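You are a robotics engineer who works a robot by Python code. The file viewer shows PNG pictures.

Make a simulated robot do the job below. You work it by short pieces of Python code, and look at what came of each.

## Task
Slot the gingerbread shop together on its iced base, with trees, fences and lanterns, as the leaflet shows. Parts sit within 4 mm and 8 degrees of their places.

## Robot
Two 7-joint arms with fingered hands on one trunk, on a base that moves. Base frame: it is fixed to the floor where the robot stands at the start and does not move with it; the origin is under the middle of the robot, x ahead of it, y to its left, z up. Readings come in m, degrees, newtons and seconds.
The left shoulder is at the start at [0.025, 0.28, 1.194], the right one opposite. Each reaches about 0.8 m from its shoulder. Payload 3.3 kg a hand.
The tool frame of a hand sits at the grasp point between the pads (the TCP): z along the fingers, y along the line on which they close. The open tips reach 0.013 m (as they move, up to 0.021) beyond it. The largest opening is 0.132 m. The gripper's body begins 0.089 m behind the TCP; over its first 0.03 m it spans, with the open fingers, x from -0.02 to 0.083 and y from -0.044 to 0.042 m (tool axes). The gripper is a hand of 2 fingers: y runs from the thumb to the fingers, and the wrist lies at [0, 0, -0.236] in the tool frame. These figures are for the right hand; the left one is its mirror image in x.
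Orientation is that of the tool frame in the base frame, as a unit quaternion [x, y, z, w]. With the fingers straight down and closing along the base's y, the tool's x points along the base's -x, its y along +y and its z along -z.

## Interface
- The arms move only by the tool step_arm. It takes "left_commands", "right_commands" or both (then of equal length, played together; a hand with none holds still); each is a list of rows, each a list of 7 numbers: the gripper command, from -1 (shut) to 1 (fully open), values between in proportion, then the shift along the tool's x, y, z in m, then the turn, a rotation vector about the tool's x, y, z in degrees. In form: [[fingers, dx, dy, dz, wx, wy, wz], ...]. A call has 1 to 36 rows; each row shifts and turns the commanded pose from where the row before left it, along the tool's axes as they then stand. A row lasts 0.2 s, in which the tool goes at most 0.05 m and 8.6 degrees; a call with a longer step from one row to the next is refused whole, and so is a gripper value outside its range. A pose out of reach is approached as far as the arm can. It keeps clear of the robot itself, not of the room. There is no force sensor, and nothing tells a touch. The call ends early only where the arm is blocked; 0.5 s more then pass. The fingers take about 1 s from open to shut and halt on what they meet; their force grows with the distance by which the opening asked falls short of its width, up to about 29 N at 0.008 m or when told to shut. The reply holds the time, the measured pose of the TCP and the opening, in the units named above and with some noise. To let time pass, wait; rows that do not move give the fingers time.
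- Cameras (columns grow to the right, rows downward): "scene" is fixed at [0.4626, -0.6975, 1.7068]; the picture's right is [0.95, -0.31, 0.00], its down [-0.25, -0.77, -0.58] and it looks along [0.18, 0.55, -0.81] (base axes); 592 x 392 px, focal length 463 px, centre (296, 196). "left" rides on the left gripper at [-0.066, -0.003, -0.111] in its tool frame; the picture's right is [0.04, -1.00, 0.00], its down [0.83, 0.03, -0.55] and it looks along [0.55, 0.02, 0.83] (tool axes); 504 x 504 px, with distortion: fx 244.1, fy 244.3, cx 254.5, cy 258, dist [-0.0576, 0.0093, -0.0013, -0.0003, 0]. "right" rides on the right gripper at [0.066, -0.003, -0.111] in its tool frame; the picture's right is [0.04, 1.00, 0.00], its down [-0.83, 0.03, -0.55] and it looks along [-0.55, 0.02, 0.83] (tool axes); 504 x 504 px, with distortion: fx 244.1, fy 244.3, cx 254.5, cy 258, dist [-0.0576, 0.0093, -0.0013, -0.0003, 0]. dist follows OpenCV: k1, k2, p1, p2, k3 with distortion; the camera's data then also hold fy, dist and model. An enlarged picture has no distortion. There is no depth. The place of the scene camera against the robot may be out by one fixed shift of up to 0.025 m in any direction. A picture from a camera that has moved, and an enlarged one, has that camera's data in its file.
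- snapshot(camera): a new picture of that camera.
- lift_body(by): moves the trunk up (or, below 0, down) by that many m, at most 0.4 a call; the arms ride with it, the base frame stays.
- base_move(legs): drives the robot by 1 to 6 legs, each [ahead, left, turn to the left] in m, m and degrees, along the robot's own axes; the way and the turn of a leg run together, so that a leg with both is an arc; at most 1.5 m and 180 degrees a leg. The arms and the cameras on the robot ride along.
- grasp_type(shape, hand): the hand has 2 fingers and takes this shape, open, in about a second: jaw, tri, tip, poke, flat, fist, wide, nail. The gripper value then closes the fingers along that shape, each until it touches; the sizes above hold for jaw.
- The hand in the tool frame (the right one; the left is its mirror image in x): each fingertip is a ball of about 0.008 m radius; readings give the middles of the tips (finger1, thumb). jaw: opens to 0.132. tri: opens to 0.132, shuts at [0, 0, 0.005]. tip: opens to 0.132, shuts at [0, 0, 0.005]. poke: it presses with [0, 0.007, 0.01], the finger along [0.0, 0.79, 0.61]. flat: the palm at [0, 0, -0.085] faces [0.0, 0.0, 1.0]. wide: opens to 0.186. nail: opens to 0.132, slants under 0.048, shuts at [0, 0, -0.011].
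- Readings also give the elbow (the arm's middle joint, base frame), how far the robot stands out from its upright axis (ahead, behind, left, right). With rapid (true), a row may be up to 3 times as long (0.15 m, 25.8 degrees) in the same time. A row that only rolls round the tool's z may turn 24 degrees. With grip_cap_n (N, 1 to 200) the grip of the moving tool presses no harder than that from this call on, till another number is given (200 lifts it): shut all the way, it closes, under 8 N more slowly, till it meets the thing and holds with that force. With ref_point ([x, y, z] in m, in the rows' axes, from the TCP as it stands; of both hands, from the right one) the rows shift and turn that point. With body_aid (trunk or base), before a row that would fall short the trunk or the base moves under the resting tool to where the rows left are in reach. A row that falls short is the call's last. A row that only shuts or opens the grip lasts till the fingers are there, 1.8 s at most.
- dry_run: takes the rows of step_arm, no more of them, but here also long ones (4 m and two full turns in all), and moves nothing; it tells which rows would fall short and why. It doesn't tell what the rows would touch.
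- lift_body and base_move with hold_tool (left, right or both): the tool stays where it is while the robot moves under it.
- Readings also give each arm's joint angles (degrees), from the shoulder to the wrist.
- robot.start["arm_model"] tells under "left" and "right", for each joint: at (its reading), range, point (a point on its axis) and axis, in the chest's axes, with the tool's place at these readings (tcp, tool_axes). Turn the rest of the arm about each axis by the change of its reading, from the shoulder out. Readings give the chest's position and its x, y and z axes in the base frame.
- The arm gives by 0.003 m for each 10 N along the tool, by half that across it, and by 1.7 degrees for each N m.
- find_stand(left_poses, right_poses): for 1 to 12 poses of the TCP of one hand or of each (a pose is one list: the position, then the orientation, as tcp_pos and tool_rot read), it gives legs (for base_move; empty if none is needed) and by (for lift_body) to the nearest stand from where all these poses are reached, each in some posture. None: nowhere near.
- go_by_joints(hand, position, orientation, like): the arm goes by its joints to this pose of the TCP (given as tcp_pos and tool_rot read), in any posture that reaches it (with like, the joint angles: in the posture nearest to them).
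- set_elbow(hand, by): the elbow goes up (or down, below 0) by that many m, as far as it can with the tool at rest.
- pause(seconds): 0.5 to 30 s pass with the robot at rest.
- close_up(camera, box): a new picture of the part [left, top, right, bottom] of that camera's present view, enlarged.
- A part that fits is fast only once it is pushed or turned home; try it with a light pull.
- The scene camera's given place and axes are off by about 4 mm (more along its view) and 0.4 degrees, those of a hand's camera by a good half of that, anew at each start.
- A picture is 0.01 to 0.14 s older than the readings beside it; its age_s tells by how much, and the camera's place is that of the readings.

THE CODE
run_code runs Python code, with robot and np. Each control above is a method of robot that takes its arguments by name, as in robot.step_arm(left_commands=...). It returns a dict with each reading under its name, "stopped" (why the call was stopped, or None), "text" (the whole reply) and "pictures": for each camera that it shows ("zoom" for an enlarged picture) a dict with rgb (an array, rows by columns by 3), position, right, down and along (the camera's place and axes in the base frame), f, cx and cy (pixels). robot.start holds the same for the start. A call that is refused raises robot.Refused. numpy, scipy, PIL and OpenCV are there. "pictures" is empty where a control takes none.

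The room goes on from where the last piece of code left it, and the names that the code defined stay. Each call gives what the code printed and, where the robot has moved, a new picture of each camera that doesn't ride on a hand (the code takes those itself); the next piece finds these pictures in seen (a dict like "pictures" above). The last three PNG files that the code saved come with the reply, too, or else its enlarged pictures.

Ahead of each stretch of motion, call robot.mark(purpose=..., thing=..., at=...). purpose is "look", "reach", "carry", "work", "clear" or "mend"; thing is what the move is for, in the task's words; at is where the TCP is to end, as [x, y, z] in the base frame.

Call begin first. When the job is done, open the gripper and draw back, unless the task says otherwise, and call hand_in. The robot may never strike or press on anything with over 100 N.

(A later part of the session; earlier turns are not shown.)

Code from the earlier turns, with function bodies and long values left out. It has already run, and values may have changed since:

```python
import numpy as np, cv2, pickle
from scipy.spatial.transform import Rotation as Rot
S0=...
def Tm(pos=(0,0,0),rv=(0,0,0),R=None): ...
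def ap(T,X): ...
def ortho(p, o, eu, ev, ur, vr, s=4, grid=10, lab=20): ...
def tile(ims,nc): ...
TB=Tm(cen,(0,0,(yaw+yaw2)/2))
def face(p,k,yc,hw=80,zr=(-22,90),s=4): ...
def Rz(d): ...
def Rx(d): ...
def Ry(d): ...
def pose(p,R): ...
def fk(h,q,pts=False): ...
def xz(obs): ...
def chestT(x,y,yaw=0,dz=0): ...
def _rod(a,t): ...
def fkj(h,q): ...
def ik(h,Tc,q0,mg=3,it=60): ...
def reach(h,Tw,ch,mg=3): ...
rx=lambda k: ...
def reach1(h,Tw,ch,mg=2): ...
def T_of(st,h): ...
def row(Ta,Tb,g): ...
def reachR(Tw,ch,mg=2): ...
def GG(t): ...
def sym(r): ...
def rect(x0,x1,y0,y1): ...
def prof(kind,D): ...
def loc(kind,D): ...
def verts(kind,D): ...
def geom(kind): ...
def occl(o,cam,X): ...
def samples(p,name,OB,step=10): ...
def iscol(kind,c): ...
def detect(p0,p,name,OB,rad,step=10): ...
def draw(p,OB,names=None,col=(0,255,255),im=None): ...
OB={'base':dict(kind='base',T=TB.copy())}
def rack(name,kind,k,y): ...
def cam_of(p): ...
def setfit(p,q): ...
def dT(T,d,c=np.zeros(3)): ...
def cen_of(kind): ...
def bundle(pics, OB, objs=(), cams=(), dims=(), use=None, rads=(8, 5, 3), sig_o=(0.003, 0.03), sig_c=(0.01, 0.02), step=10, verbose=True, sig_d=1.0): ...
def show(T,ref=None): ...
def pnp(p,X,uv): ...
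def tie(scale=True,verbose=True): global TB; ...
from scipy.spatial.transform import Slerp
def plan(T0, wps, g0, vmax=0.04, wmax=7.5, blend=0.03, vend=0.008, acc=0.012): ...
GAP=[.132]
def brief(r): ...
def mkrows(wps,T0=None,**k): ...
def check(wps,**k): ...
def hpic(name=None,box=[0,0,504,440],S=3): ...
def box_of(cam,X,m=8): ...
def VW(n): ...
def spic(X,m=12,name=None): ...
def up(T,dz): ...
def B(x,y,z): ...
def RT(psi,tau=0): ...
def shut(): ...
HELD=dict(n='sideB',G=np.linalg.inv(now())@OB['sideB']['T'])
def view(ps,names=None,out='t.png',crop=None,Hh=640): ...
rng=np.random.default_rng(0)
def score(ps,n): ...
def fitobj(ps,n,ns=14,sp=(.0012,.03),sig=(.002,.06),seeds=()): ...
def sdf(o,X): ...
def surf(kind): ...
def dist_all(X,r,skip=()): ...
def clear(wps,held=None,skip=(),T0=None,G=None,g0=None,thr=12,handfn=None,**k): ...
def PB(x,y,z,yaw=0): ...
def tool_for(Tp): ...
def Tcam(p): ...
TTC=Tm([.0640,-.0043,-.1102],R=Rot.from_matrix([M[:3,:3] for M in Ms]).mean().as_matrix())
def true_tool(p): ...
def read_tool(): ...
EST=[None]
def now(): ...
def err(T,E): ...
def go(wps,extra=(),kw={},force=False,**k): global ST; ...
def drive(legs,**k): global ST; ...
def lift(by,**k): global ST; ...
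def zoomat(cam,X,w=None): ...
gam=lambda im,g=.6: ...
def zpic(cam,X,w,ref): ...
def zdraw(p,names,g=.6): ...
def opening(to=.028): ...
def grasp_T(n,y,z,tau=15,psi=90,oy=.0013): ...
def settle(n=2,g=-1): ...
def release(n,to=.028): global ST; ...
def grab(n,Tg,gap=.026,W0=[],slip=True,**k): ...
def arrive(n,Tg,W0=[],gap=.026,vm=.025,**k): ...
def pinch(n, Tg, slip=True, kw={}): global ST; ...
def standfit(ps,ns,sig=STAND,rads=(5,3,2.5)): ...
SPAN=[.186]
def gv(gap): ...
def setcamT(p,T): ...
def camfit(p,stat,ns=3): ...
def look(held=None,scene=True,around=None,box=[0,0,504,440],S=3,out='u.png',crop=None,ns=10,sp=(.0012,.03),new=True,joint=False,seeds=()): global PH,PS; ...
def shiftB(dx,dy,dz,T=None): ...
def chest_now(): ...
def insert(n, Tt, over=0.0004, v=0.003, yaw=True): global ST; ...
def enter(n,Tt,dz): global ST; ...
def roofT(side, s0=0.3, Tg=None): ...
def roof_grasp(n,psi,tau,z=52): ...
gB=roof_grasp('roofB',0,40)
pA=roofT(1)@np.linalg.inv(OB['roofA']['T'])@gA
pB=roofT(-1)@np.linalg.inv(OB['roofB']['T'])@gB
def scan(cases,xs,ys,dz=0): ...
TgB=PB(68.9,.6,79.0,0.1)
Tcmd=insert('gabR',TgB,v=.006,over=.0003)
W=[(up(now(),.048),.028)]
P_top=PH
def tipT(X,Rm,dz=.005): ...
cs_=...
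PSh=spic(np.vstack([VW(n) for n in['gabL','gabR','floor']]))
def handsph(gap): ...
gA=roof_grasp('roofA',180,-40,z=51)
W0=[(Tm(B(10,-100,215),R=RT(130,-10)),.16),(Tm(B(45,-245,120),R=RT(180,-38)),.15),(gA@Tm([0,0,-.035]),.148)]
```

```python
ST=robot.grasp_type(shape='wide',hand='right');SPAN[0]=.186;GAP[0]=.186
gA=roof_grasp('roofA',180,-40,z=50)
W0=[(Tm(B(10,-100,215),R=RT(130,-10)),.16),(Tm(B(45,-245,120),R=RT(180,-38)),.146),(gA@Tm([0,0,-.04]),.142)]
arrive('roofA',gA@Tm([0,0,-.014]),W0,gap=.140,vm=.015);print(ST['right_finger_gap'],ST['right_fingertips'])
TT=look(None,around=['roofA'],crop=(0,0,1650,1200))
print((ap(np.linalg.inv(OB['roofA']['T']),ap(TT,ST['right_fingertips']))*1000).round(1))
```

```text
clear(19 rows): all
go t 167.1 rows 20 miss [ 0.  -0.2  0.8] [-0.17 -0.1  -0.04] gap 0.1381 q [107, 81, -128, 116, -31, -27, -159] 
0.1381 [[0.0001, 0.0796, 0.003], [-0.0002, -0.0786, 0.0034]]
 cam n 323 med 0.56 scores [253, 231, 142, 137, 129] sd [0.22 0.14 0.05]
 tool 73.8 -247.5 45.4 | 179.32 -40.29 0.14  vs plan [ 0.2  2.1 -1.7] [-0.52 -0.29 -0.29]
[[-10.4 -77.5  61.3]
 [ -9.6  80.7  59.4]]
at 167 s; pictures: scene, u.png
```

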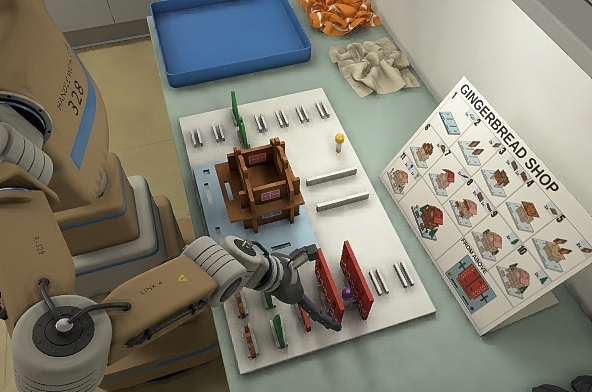

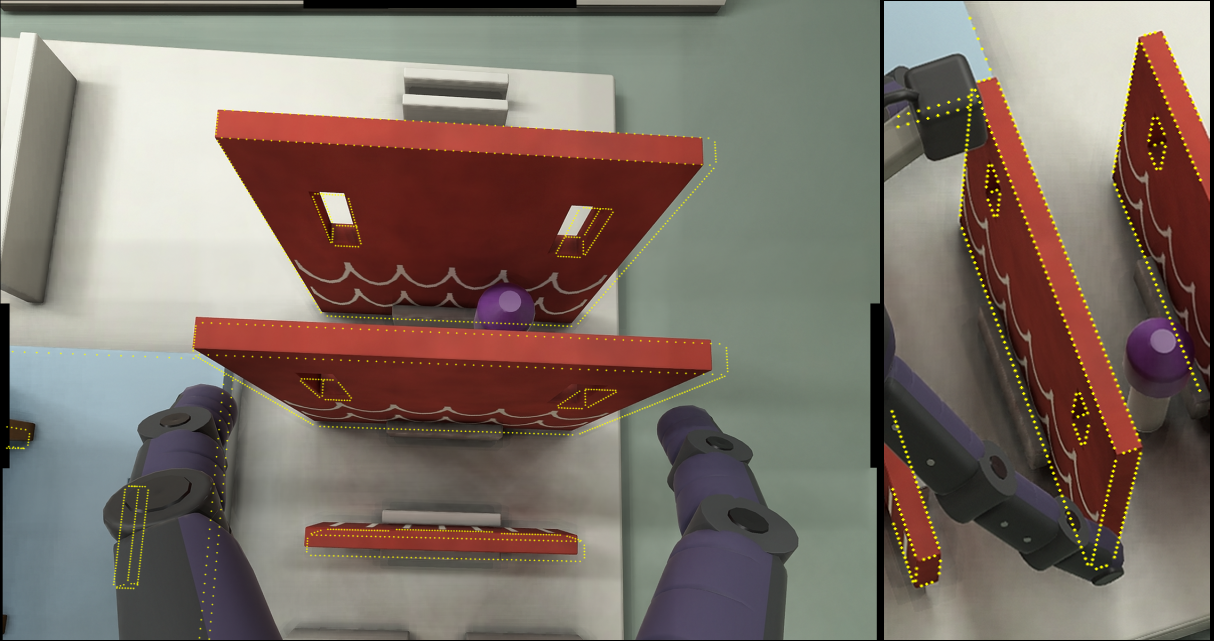

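```python
lib13=r'''
def camfit(p,stat,ns=8):
    p.pop('fit',None);Tr=Tcam(cam_of(p));Tp=now()@TTC;res=[]
    for i,T in enumerate([Tp,Tr]+[dT([Tp,Tr][j%2],rng.normal(size=6)*[.0015,.0015,.0015,.002,.002,.002]) for j in range(ns)]):
        setcamT(p,T);o=bundle([p],OB,cams=[0],use=stat,rads=(16,10,5,2.5) if i!=0 else (7,4,2.5),sig_c=(.002,.004),verbose=False,step=12)
        s_=[score([p],n) for n in stat if (0,n) in o['stat']];res.append((sum(a for a,b in s_),dict(p['fit']),o,sum(b for a,b in s_)))
        res.sort(key=lambda a:-a[0])
        if i>=1 and np.linalg.norm(res[0][1]['position']-res[1][1]['position'])<.0003 and res[0][0]>.4*res[0][3]:break
    p['fit']=res[0][1];o=bundle([p],OB,cams=[0],use=stat,rads=(3,2.5),sig_c=(.002,.004),verbose=False,step=7);v=list(o['stat'].values())
    print(' cam n',sum(a for a,b in v),'med %.2f'%(sum(a*b for a,b in v)/max(1,sum(a for a,b in v))),'scores',[int(a[0]) for a in res[:4]],'of',res[0][3],'sd',(o['sdc'][:3]*1e3).round(2))
'''
open('lib13.py','w').write(lib13);exec(lib13)
EST[0]=gA@Tm([0,0,-.014])
TT=look(None,around=['roofA'],crop=(0,0,1650,1200),new=False)
print((ap(np.linalg.inv(OB['roofA']['T']),ap(TT,ST['right_fingertips']))*1000).round(1))
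```

```text
cam n 1074 med 0.38 scores [922, 922, 186] of 1647 sd [0.04 0.07 0.03]
 tool 71.4 -249.5 48.1 | 179.66 -39.97 0.20  vs plan [-2.2  0.2  0.9] [-0.26  0.03 -0.02]
[[-12.4 -79.5  63.6]
 [-12.4  78.7  62.4]]
at 167 s; pictures: u.png
```

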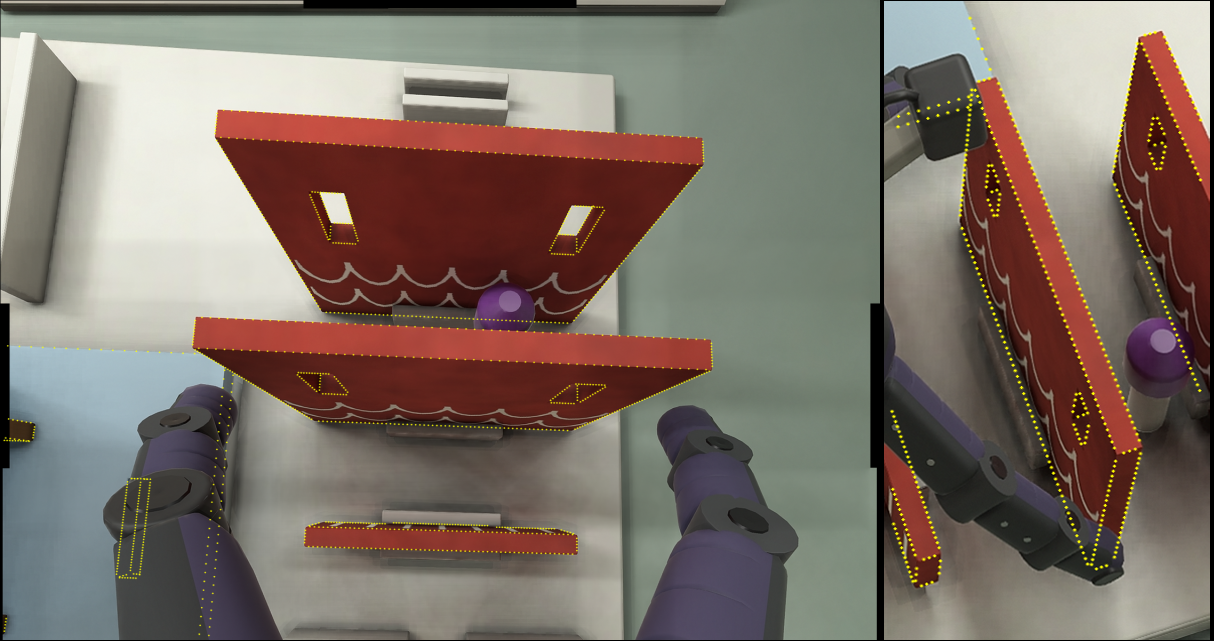

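```python
go([(gA,.138)],vmax=.008,vend=.003,extra=settle(1,gv(.138))+[[gv(.131),0,0,0,0,0,0],[gv(.125),0,0,0,0,0,0]]+shut());print(ST['right_fingertips'])
HELD.update(n='roofA',G=np.linalg.inv(now())@OB['roofA']['T'])
TT=look('roofA',crop=(0,0,1650,1200),ns=6,sp=(.001,.01))
print((ap(np.linalg.inv(OB['roofA']['T']),ap(TT,ST['right_fingertips']))*1000).round(1))
```

```text
go t 169.5 rows 7 miss [1.4 0.4 1.6] [ 0.5  -0.04  0.04] gap 0.1262 q [104, 78, -129, 112, -27, -26, -159] 
[[0.0002, 0.0678, 0.0064], [0.0007, -0.0699, 0.0064]]
 cam n 717 med 0.37 scores [605, 555] of 1145 sd [0.07 0.07 0.03]
 fit roofA 85.5 -248.1 -17.4 | 0.01 1.11 -0.40  scores [415, 345, 344, 343, 340] of 667  sd [0.02 0.03 0.04 0.1  0.03 0.03] med [0.33, 0.13]
 slip -0.9 0.1 -0.6 | -0.42 1.13 -0.47
 tool 83.2 -248.6 37.0 | -179.44 -40.01 -0.27  vs plan [0.6 1.1 0.6] [ 0.43 -0.02  0.08]
[[  1.6 -68.3  49.2]
 [  0.8  69.4  50.5]]
at 170 s; pictures: scene, u.png
```

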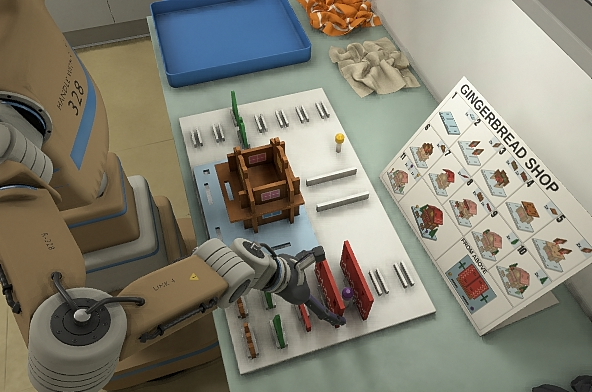

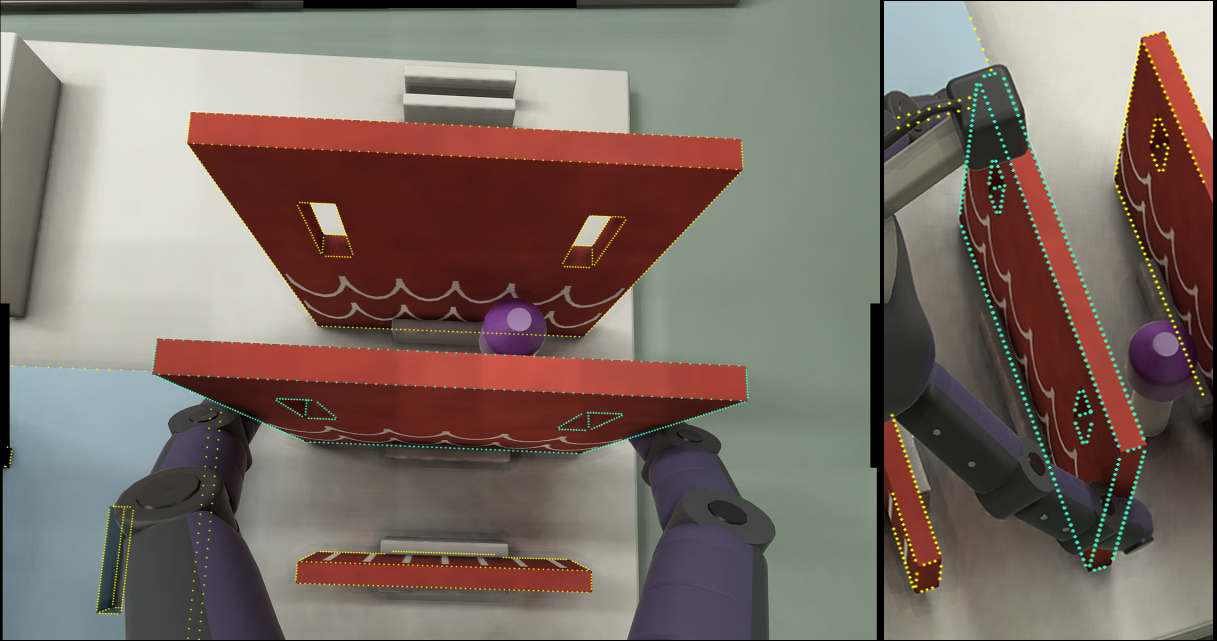

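```python
TgM=PB(28.65,.15,78.95,.4)
TrL=roofT(1,.6,TgM);Th=tool_for(up(TrL,.030));T=now()
W=[(shiftB(-.5,0,20),0,.01),(shiftB(-8,0,115),0),(Tm(B(55,-130,235),R=Slerp([0,1],Rot.from_matrix([T[:3,:3],Th[:3,:3]]))(.5).as_matrix()),0),(shiftB(0,-15,45,Th),0),(up(Th,.02),0),(Th,0)]
clear(W,'roofA',handfn=lambda g:handsph(.126));check(W,vmax=.03,wmax=6,acc=.008)
print(show(TrL),(sdf(dict(kind='roof',T=TrL),ap(OB['gabL']['T'],surf('gable')))).min())
```

```text
clear(22 rows): part-tray 2.6@1, part-gabL 8.1@22, part-gabR 7.7@22
26 rows: every row is in reach
28.0 86.4 118.8 | 0.00 58.08 -89.60 0.3858445770157394
at 170 s; pictures: scene
```

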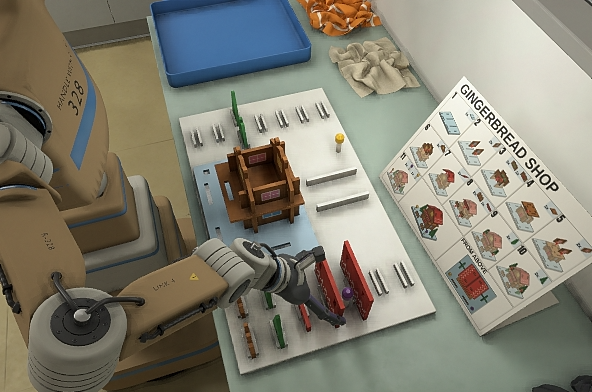

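```python
Th=tool_for(up(TrL,.033));W[-3:]=[(shiftB(0,-15,42,Th),0),(up(Th,.018),0),(Th,0)]
robot.mark(purpose='carry',thing='roof panel',at=tool_for(TrL)[:3,3].round(3).tolist())
go(W,extra=settle(),vend=.004,vmax=.03,wmax=6,acc=.008);print(ST['right_fingertips'])
TT=look('roofA',crop=(0,0,1650,1200),ns=10,sp=(.001,.02))
def rel(n,Tt):
    Tp=OB[n]['T'];c=cen_of(OB[n]['kind']);print(' rel',n,(TB[:3,:3].T@(ap(Tp,c)-ap(Tt,c))*1000).round(1),np.degrees(Rot.from_matrix(Tp[:3,:3]@Tt[:3,:3].T).as_rotvec()).round(2))
rel('roofA',TrL)
```

```text
go t 176.1 rows 29 miss [ 1.3 -0.3 -3.4] [-0.39 -0.15  0.01] gap 0.1258 q [121, 32, -108, 102, -65, 28, -14] 
[[0.0002, 0.0678, 0.0064], [0.0007, -0.0699, 0.0064]]
 cam n 805 med 0.49 scores [602, 597, 246] of 1122 sd [0.05 0.09 0.05]
 fit roofA 29.8 85.8 147.7 | -0.04 57.21 -89.93  scores [398, 398, 397, 397, 397] of 639  sd [0.02 0.03 0.05 0.11 0.03 0.03] med [0.46, 0.51]
 slip 1.1 0.3 0.1 | 0.25 -0.43 -0.25
 tool 29.3 42.4 180.5 | -179.28 16.51 -89.43  vs plan [ 1.5  0.4 -2.9] [-0.44 -0.05  0.05]
 rel roofA [ 1.5 -0.1 29.5] [-0.87  0.02 -0.29]
at 176 s; pictures: scene, u.png
```

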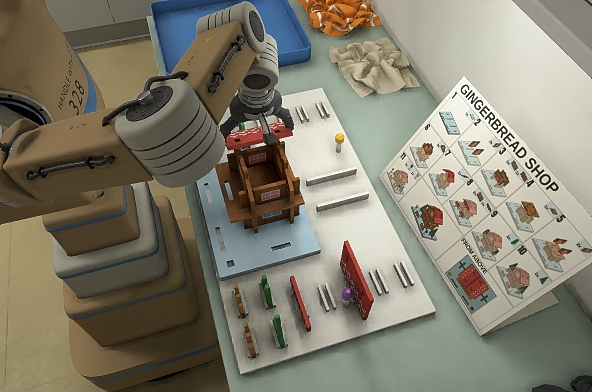

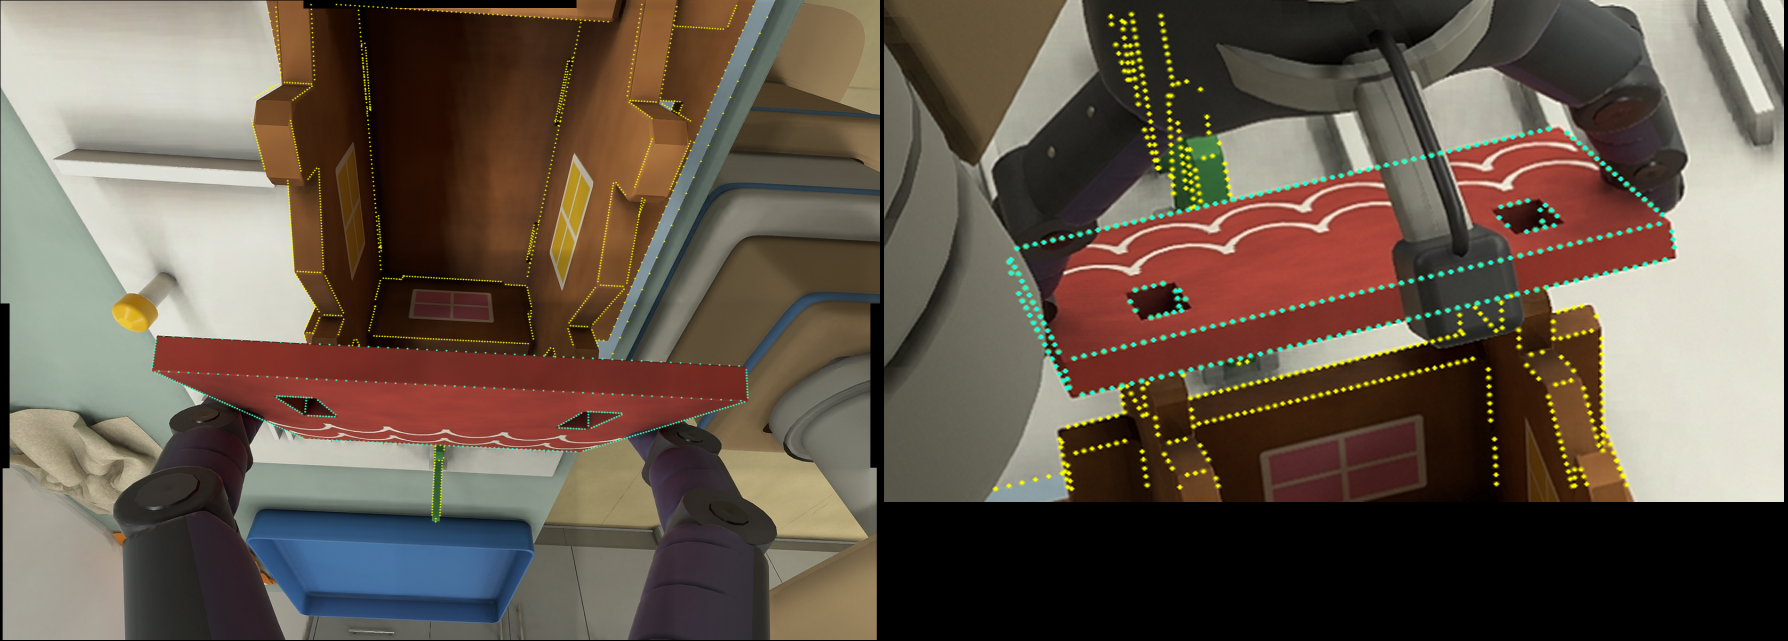

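```python
go([(tool_for(up(TrL,.0235)),0)],vmax=.003,vend=.002,extra=settle())
TT=look('roofA',crop=(0,0,1650,1200),ns=3,sp=(.0005,.005),joint=True);rel('roofA',TrL)
```

```text
go t 177.3 rows 5 miss [-0.4 -1.4  0.1] [ 0.14 -0.24 -0.24] gap 0.1257 q [120, 33, -108, 104, -64, 27, -14] 
 cam n 777 med 0.60 scores [540, 537, 447] of 1033 sd [0.05 0.09 0.05]
 fit roofA 27.7 86.0 142.8 | 0.28 58.20 -89.61  scores [421, 421, 406] of 639  sd [0.02 0.03 0.05 0.11 0.03 0.03] med [0.45, 0.24]
 pic 0 n 1227 med 0.58; pic 1 n 199 med 0.19;
 joint 27.7 86.0 142.8 | 0.25 58.24 -89.63
 slip -0.0 -0.0 0.0 | -0.07 -0.01 -0.04
 tool 27.1 41.9 174.8 | -179.04 17.55 -89.35  vs plan [-0.6 -0.5  0.4] [ 0.17 -0.2  -0.28]
 rel roofA [-0.6 -0.5 23.9] [ 0.16 -0.13 -0.24]
at 177 s; pictures: scene, u.png
```

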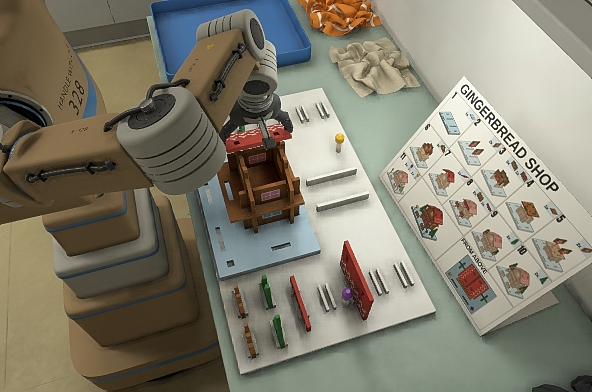

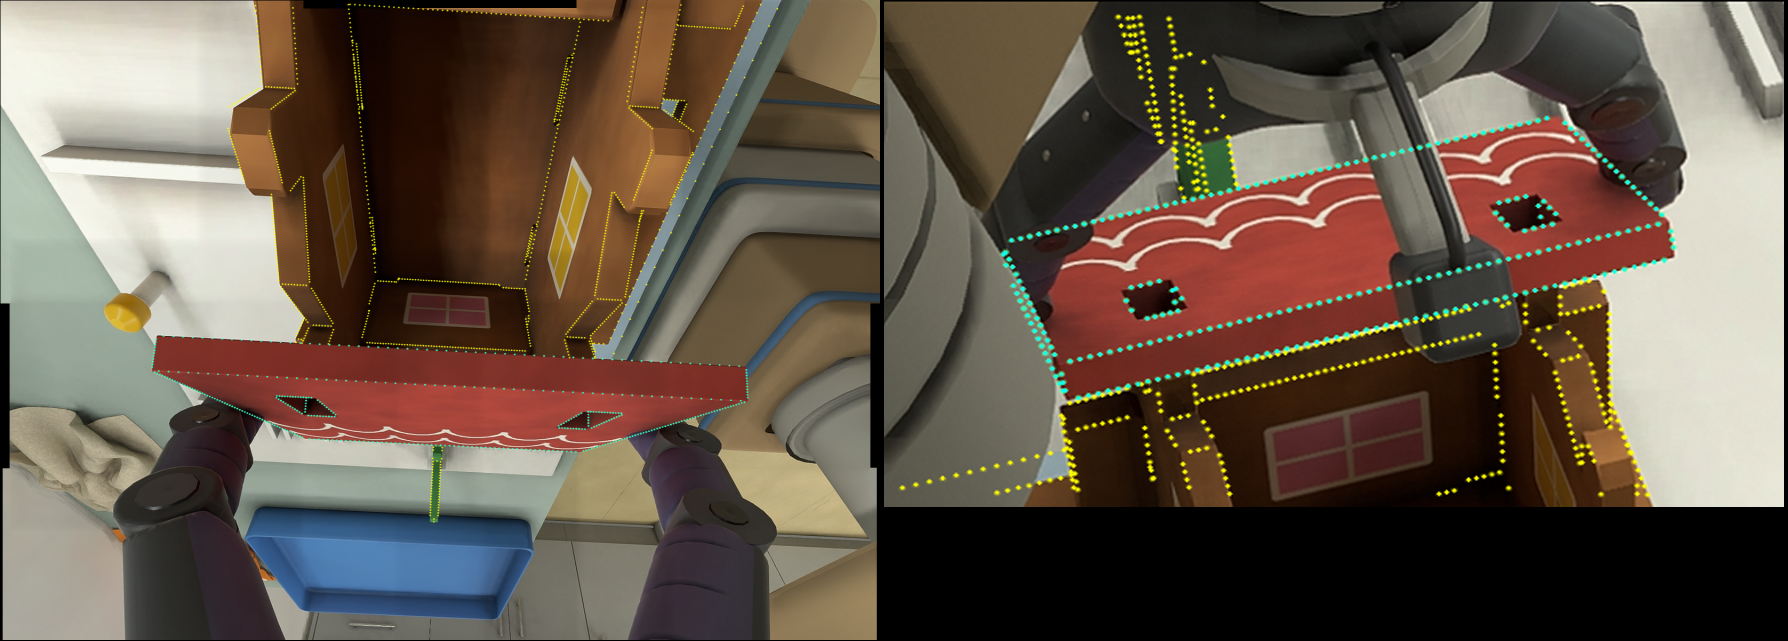

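```python
Tp=OB['roofA']['T'];A=Tm(TrL[:3,3],R=Rz(.2)@Tp[:3,:3]);c=cen_of('roof');A[:3,3]+=ap(TrL,c)-ap(A,c)
go([(tool_for(up(A,.0232)),0,.001),(tool_for(up(A,.009)),0,.003)],vend=.0015,blend=0,acc=.0015,extra=settle(1))
TT=look('roofA',crop=(0,0,1650,1200),ns=3,sp=(.0005,.005),joint=True);rel('roofA',TrL)
```

```text
go t 179.1 rows 8 miss [-0.2 -1.  -0.1] [-0.1   0.16  0.1 ] gap 0.1257 q [118, 33, -109, 104, -62, 25, -14] 
 cam n 690 med 0.56 scores [489, 478, 476, 476] of 971 sd [0.04 0.06 0.04]
 fit roofA 28.9 86.0 128.6 | -0.16 58.36 -89.69  scores [380, 380, 242] of 615  sd [0.02 0.03 0.04 0.13 0.03 0.04] med [0.38, 0.47]
 pic 0 n 1126 med 0.55; pic 1 n 180 med 0.35;
 joint 29.0 86.1 128.5 | -0.15 58.31 -89.71
 slip -0.0 -0.0 -0.0 | -0.02 0.02 -0.01
 tool 28.7 42.0 160.5 | -179.24 17.60 -89.16  vs plan [ 1.  -0.4  0.5] [0.05 0.2  0.05]
 rel roofA [ 1.  -0.4  9.5] [0.23 0.08 0.02]
at 179 s; pictures: scene, u.png
```

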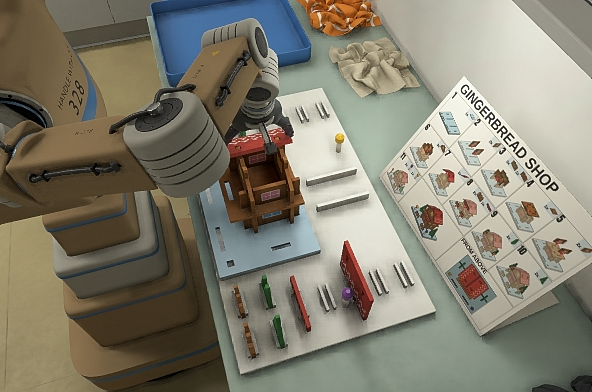

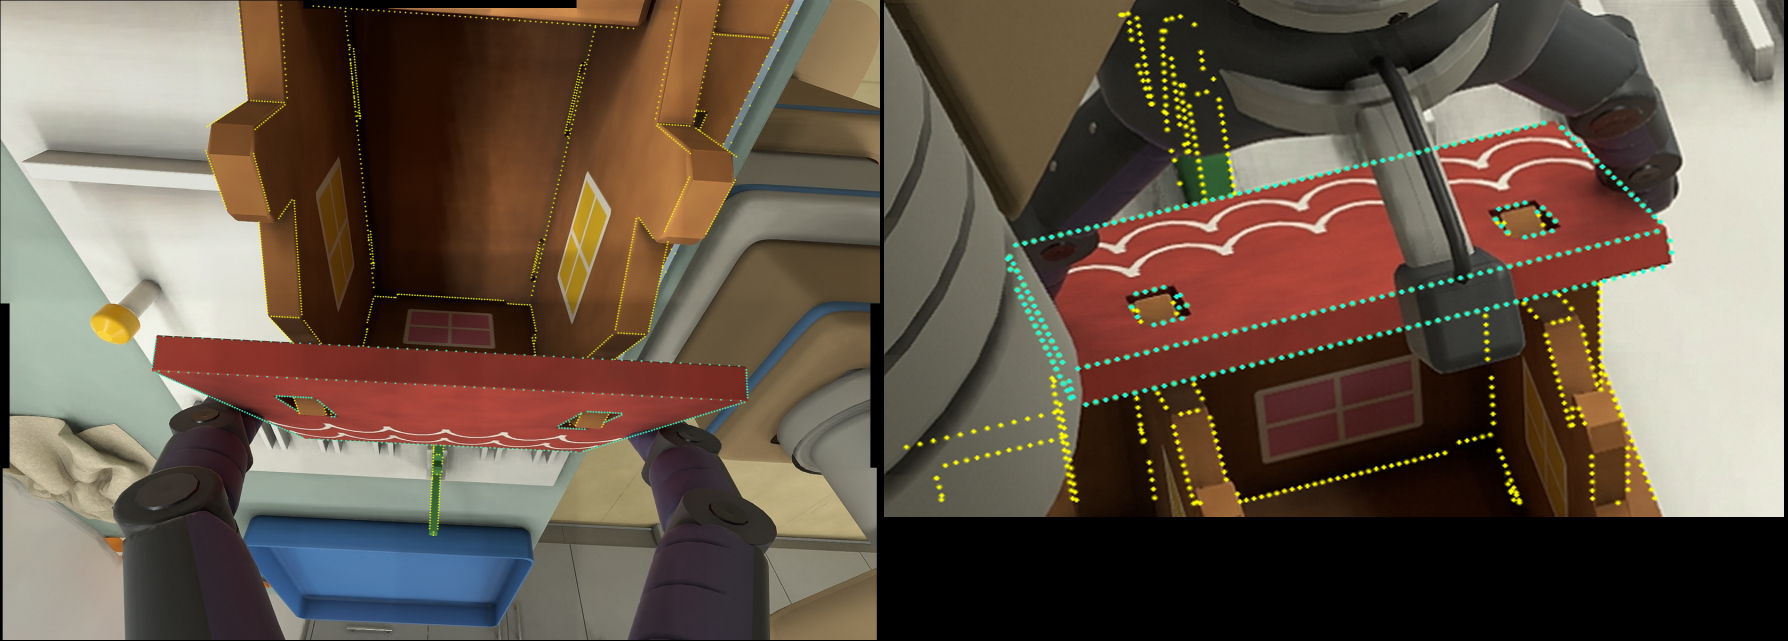

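```python
go([(shiftB(-.5,.8,-9.9),0)],vmax=.003,vend=.0015,acc=.0015,extra=settle(1));Tcmd=now().copy()
TT=look('roofA',crop=(0,0,1650,1200),ns=3,sp=(.0005,.005),joint=True);rel('roofA',TrL)
```

```text
go t 180.2 rows 5 miss [ 0.6 -0.6 -0.4] [-0.12 -0.03  0.02] gap 0.1257 q [117, 33, -109, 104, -62, 24, -14] 
 cam n 691 med 0.47 scores [526, 515] of 977 sd [0.04 0.05 0.03]
 fit roofA 28.1 87.0 118.8 | -0.10 58.22 -89.57  scores [355, 354, 352] of 569  sd [0.02 0.04 0.05 0.16 0.03 0.05] med [0.45, 0.32]
 pic 0 n 1105 med 0.47; pic 1 n 163 med 0.30;
 joint 28.1 87.0 118.8 | -0.08 58.21 -89.57
 slip 0.1 -0.0 0.0 | -0.05 -0.14 -0.02
 tool 27.8 42.9 150.8 | -179.16 17.64 -89.09  vs plan [-0.3  0.1  0.2] [ 0.04 -0.08  0.05]
 rel roofA [ 0.2  0.5 -0.1] [0.13 0.04 0.1 ]
at 180 s; pictures: scene, u.png
```

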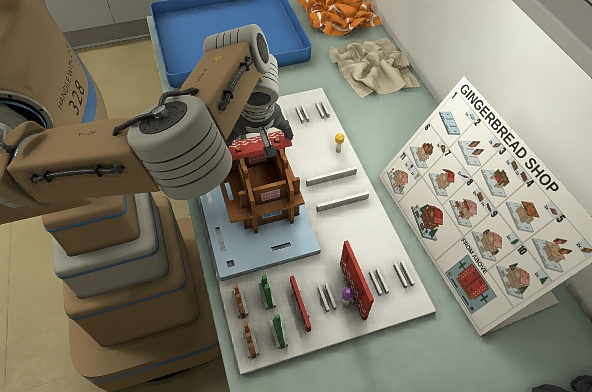

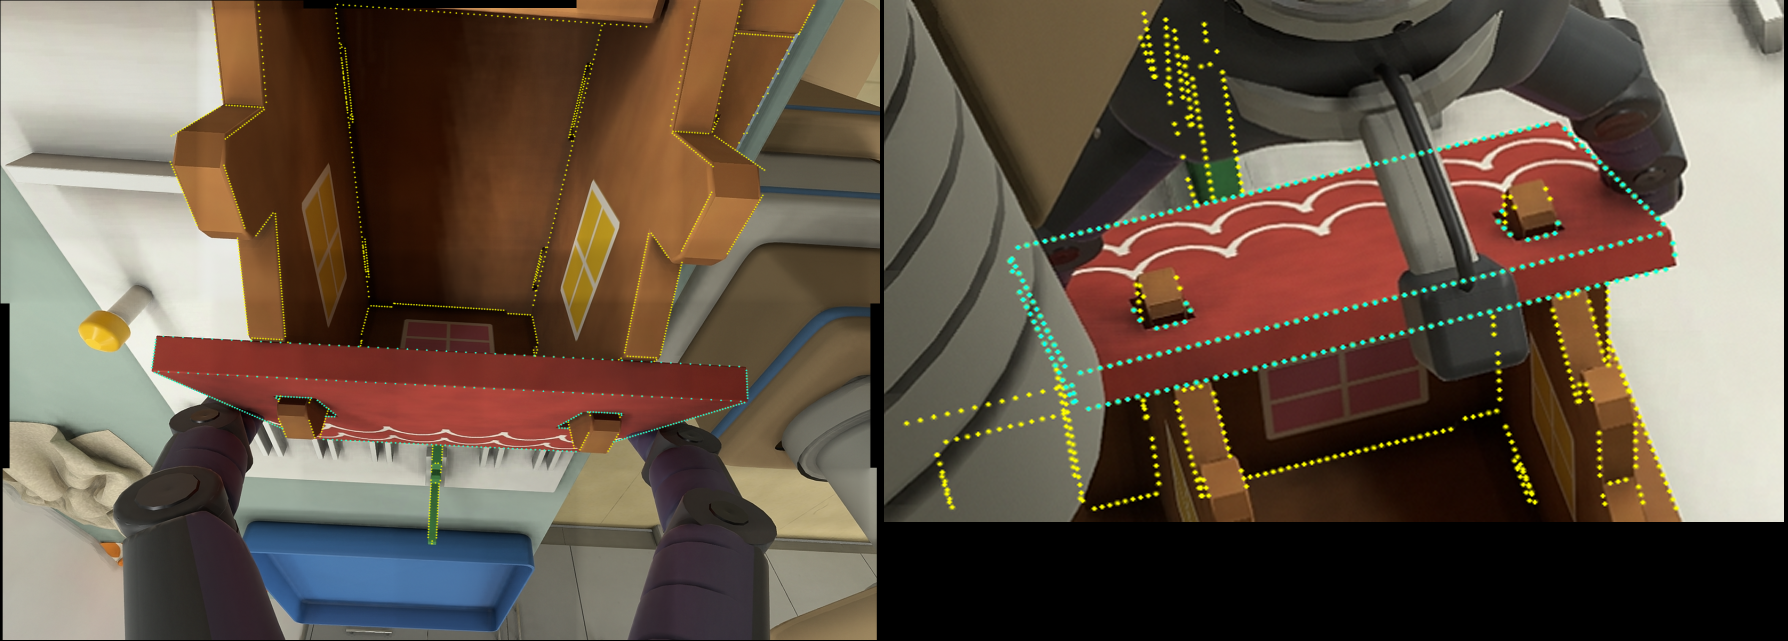

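```python
robot.mark(purpose='clear',thing='roof panel',at=up(now(),.05)[:3,3].round(3).tolist())
ST=robot.step_arm(right_commands=[[gv(g),0,0,0,0,0,0] for g in(.122,.128,.143)]);GAP[0]=.143;OB['roofA'].pop('piv',None)
gB=roof_grasp('roofB',0,40,z=50)
W0=[(shiftB(0,-8,52),.144),(Tm(B(70,-130,215),R=RT(45,20)),.144),(Tm(B(105,-245,130),R=RT(0,38)),.144),(gB@Tm([0,0,-.04]),.142)]
clear(W0+[(gB,.14)]);check(W0+[(gB,.13),(up(gB,.11),.13)])
```

```text
clear(19 rows): hand-roofA 7.5@1, hand-roofB 4.5@19
22 rows: every row is in reach
at 182 s; pictures: scene
```

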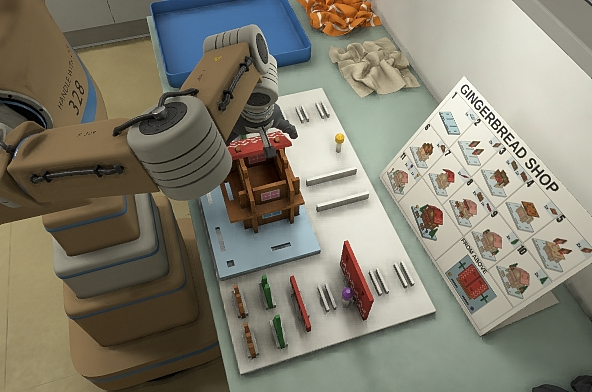

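```python
robot.mark(purpose='reach',thing='second roof panel',at=gB[:3,3].round(3).tolist())
arrive('roofB',gB@Tm([0,0,-.014]),W0,gap=.140,vm=.015);print(ST['right_finger_gap'],ST['right_fingertips'])
TT=look(None,around=['roofA','gabL','gabR'],crop=(0,0,1650,1200));standfit([PS],['roofA'],sig=(.0003,.001,.001,.002,.002,.002));rel('roofA',TrL)
print((ap(np.linalg.inv(OB['roofB']['T']),ap(TT,ST['right_fingertips']))*1000).round(1))
```

```text
clear(19 rows): hand-roofA 7.5@1
go t 186.8 rows 20 miss [ 0.   0.7 -0.4] [-0.2   0.3  -0.22] gap 0.1374 q [104, 70, -126, 104, -30, -21, 25] 
0.1374 [[-0.0004, 0.0779, 0.0028], [-0.0001, -0.0784, 0.0024]]
 cam n 411 med 0.16 scores [388, 388] of 472 sd [0.08 0.17 0.16]
 tool 129.6 -249.5 46.9 | -179.69 39.81 -179.98  vs plan [ 0.1  0.2 -0.3] [-0.24  0.19 -0.18]
  roofA 27.7 87.1 118.5 | -0.07 58.10 -89.54 [(237, 0.11)]
 rel roofA [-0.3  0.8 -0.3] [0.02 0.04 0.13]
[[ -9.8  78.1  62. ]
 [-10.8 -78.2  62.8]]
at 187 s; pictures: scene, u.png
```

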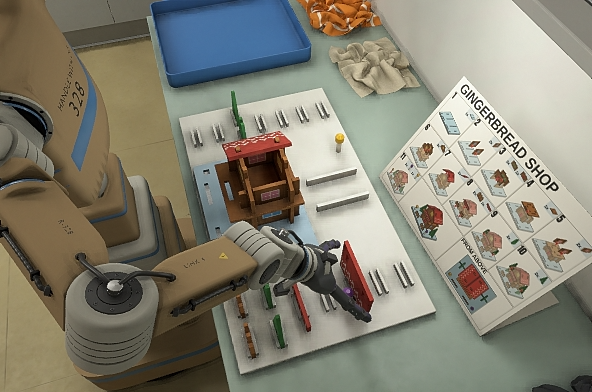

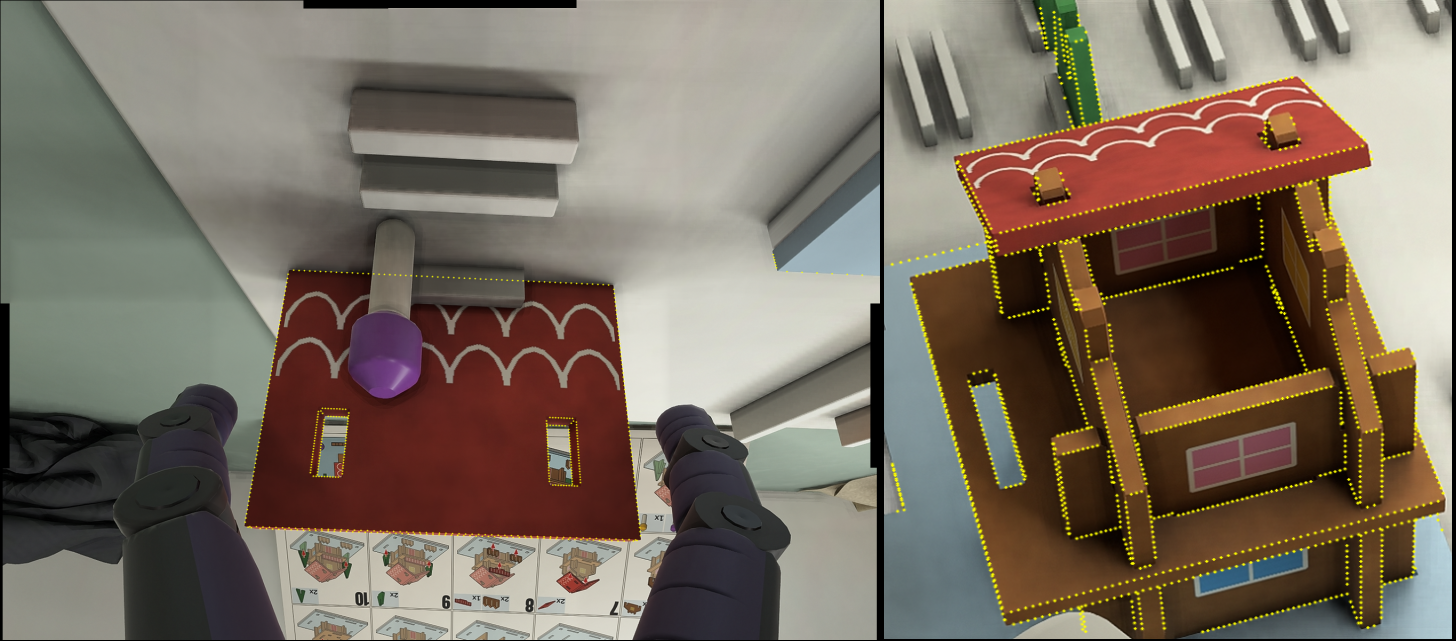

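```python
P_lan=PH
standfit([PS],['gabL','gabR','upB'],sig=(.001,.001,1e-5,1e-4,.004,.02));standfit([PS],['floor'],sig=(.001,.001,1e-5,1e-4,1e-4,.02))
gB2=gB@Tm([0,0,-.0008])
go([(gB2,.138)],vmax=.008,vend=.003,extra=settle(1,gv(.138))+[[gv(.131),0,0,0,0,0,0],[gv(.125),0,0,0,0,0,0]]+shut());print(ST['right_fingertips'])
HELD.update(n='roofB',G=np.linalg.inv(now())@OB['roofB']['T'])
PH=hpic();PS=spic(VW('roofB'));PS['fit']=dict(S0['fit']);camfit(PH,list(OB));EST[0]=true_tool(PH)
bundle([PH,PS],OB,objs=['roofB'],cams=[0],rads=(6,4,2.5),sig_o=(.001,.02),sig_c=(.001,.004),step=6);EST[0]=true_tool(PH);HELD['G']=np.linalg.inv(now())@OB['roofB']['T']
print(show(OB['roofB']['T']),err(now(),gB2));print((ap(np.linalg.inv(OB['roofB']['T']),ap(now(),ST['right_fingertips']))*1000).round(1))
view([PH,PS],['roofB'],'u.png',(0,0,1650,1200))
```

```text
gabL -11.4 0.1 78.7 | 0.08 -0.21 0.38 [(150, 0.25)]
  gabR 68.8 0.5 79.0 | 0.02 0.08 0.51 [(140, 0.3)]
  upB 29.1 -49.2 70.9 | 0.07 0.07 90.39 [(166, 0.22)]
  floor 28.9 0.3 69.9 | -0.15 0.07 0.05 [(385, 0.27)]
go t 188.8 rows 6 miss [-0.4 -0.2 -0.2] [0.21 0.13 0.29] gap 0.1272 q [102, 69, -126, 100, -27, -20, 24] 
[[-0.0001, 0.067, 0.0061], [0.0, -0.0709, 0.006]]
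 cam n 310 med 0.20 scores [278, 270, 264] of 424 sd [0.09 0.17 0.17]
 pic 0 n 338 med 0.27; pic 1 n 210 med 0.20;
142.2 -250.7 -17.9 | 0.01 0.96 0.65 [-0.2  0.   0.4] [ 0.3  -0.32  0.09]
[[ -0.6  68.   51.1]
 [ -2.1 -69.9  50.4]]
at 189 s; pictures: scene, u.png
```

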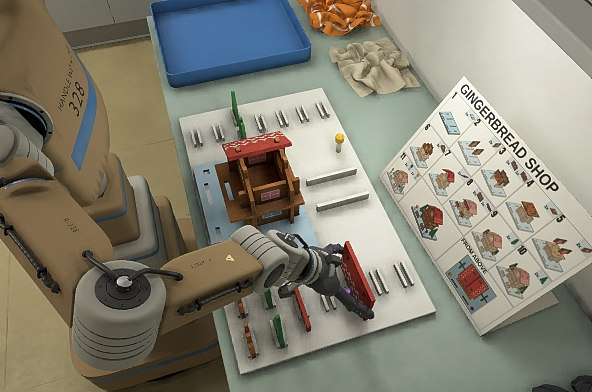

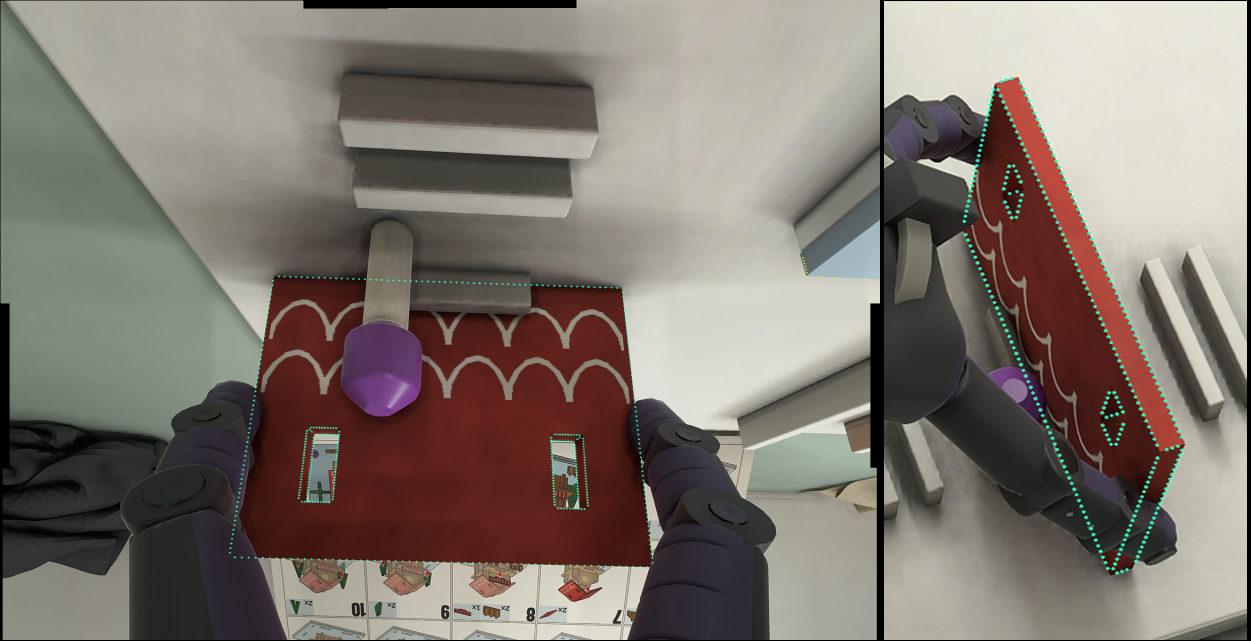

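```python
TgM=PB(28.7,.3,78.95,.35)
TrR=roofT(-1,.9,TgM);Th=tool_for(up(TrR,.033));T=now()
W=[(shiftB(.5,0,20),0,.01),(shiftB(4,0,100),0),(Tm(B(90,-170,205),R=Slerp([0,1],Rot.from_matrix([T[:3,:3],Th[:3,:3]]))(.5).as_matrix()),0),(shiftB(5,-25,35,Th),0),(up(Th,.018),0),(Th,0)]
clear(W,'roofB',handfn=lambda g:handsph(.126))
robot.mark(purpose='carry',thing='second roof panel',at=tool_for(TrR)[:3,3].round(3).tolist())
go(W,extra=settle(),vend=.004,vmax=.03,wmax=6,acc=.008);print(ST['right_fingertips'])
TT=look('roofB',crop=(0,0,1650,1200),ns=8,sp=(.001,.02),joint=True);rel('roofB',TrR)
```

```text
clear(21 rows): part-tray 2.2@1, part-purple 10.4@1, part-gabL 10.6@21, part-gabR 10.3@21
go t 195.3 rows 28 miss [ 0.6 -1.  -1.1] [-0.38  0.42 -0.1 ] gap 0.1262 q [133, 8, -129, 96, -74, 34, -16] 
[[-0.0001, 0.067, 0.0061], [0.0, -0.0709, 0.006]]
 cam n 702 med 0.24 scores [654, 653] of 895 sd [0.12 0.28 0.06]
 fit roofB 29.3 -85.1 149.9 | 0.98 58.23 91.13  scores [540, 540, 539, 538, 534] of 836  sd [0.04 0.03 0.02 0.03 0.07 0.06] med [0.34, 0.27]
 pic 0 n 1158 med 0.27; pic 1 n 327 med 0.25;
 joint 29.3 -85.1 149.9 | 0.98 58.21 91.13
 slip 0.6 0.4 -0.0 | 0.03 -0.19 0.09
 tool 28.6 -41.2 183.9 | 179.88 -17.12 -90.23  vs plan [ 0.7  0.9 -1.5] [-0.32  0.42 -0.08]
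 rel roofB [ 0.3  1.1 31.1] [-0.13  0.51 -0.05]
at 195 s; pictures: scene, u.png
```

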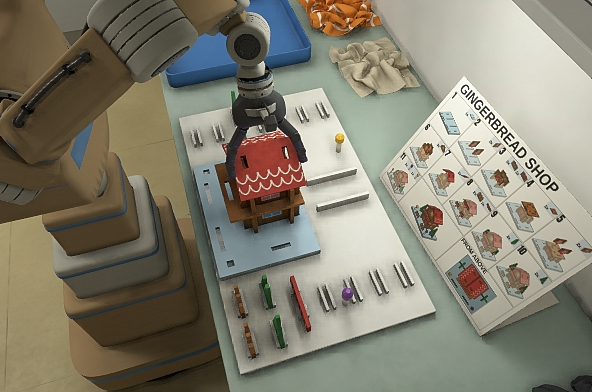

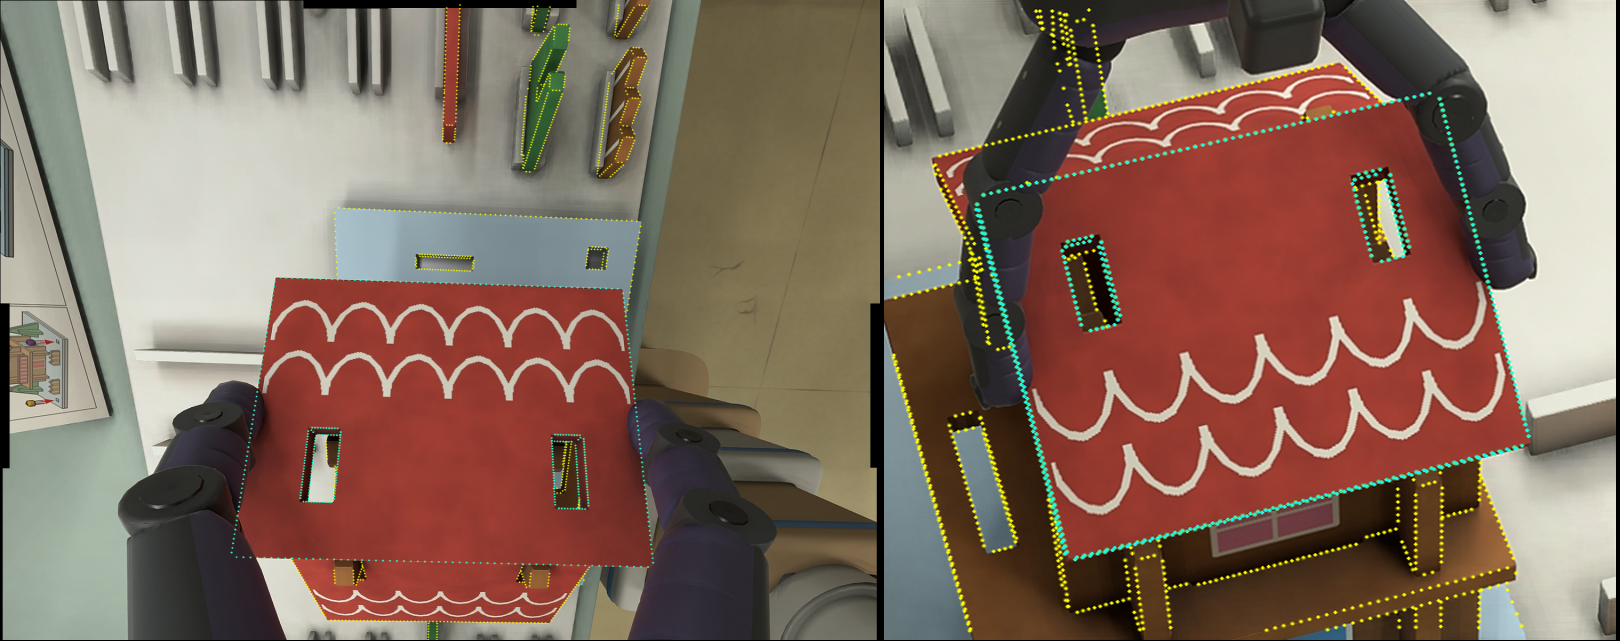

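```python
go([(tool_for(up(TrR,.0235)),0)],vmax=.003,vend=.002,extra=settle())
TT=look('roofB',crop=(0,0,1650,1200),ns=3,sp=(.0005,.005),joint=True);rel('roofB',TrR)
def aligned(n,Tt):
    Tp=OB[n]['T'];dy=Rot.from_matrix(Tt[:3,:3]@Tp[:3,:3].T).as_rotvec()[2];A=Tm(Tt[:3,3],R=Rz(np.degrees(dy))@Tp[:3,:3]);c=cen_of(OB[n]['kind']);A[:3,3]+=ap(Tt,c)-ap(A,c);return A,ap(Tp,c)-ap(Tt,c)
A,d=aligned('roofB',TrR)
if abs(d[0])<.0012 and abs(d[1])<.0015:
    go([(tool_for(up(A,d[2]-.0004)),0,.001),(tool_for(up(A,.009)),0,.003)],vend=.0015,blend=0,acc=.0015,extra=settle(1))
    TT=look('roofB',crop=(0,0,1650,1200),ns=3,sp=(.0005,.005),joint=True);rel('roofB',TrR)
```

```text
go t 196.4 rows 5 miss [-0.9 -2.5 -0.8] [ 0.09 -0.13 -0.05] gap 0.1262 q [132, 9, -129, 98, -74, 32, -14] 
 cam n 715 med 0.25 scores [666, 666] of 893 sd [0.11 0.21 0.05]
 fit roofB 29.3 -87.1 142.4 | -0.09 57.96 90.20  scores [522, 522, 521] of 836  sd [0.04 0.03 0.02 0.03 0.07 0.07] med [0.29, 0.53]
 pic 0 n 1185 med 0.27; pic 1 n 326 med 0.38;
 joint 29.2 -87.0 142.4 | -0.12 57.97 90.18
 slip -0.0 0.0 0.0 | -0.00 -0.00 -0.01
 tool 28.3 -43.2 176.6 | -179.53 -16.88 -90.41  vs plan [ 0.1 -0.9  0.3] [ 0.1  -0.05 -0.06]
 rel roofB [ 0.  -0.9 23.8] [ 0.11 -0.06 -0.07]
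go t 198.2 rows 8 miss [ 0.6 -0.9 -0.3] [-0.    0.05 -0.09] gap 0.1262 q [130, 10, -129, 98, -73, 30, -13] 
 cam n 759 med 0.30 scores [684, 683] of 950 sd [0.09 0.09 0.04]
 fit roofB 29.3 -86.4 127.8 | -0.07 57.91 90.26  scores [518, 518, 518] of 801  sd [0.04 0.03 0.02 0.03 0.07 0.07] med [0.29, 0.42]
 pic 0 n 1192 med 0.30; pic 1 n 319 med 0.37;
 joint 29.3 -86.4 127.9 | -0.09 57.92 90.26
 slip -0.1 -0.0 0.1 | -0.02 0.04 -0.02
 tool 28.3 -42.7 161.9 | -179.57 -16.78 -90.36  vs plan [ 0.  -0.4  0.1] [ 0.1   0.04 -0.03]
 rel roofB [ 0.  -0.3  9.3] [ 0.17 -0.05 -0.02]
at 198 s; pictures: scene, u.png
```

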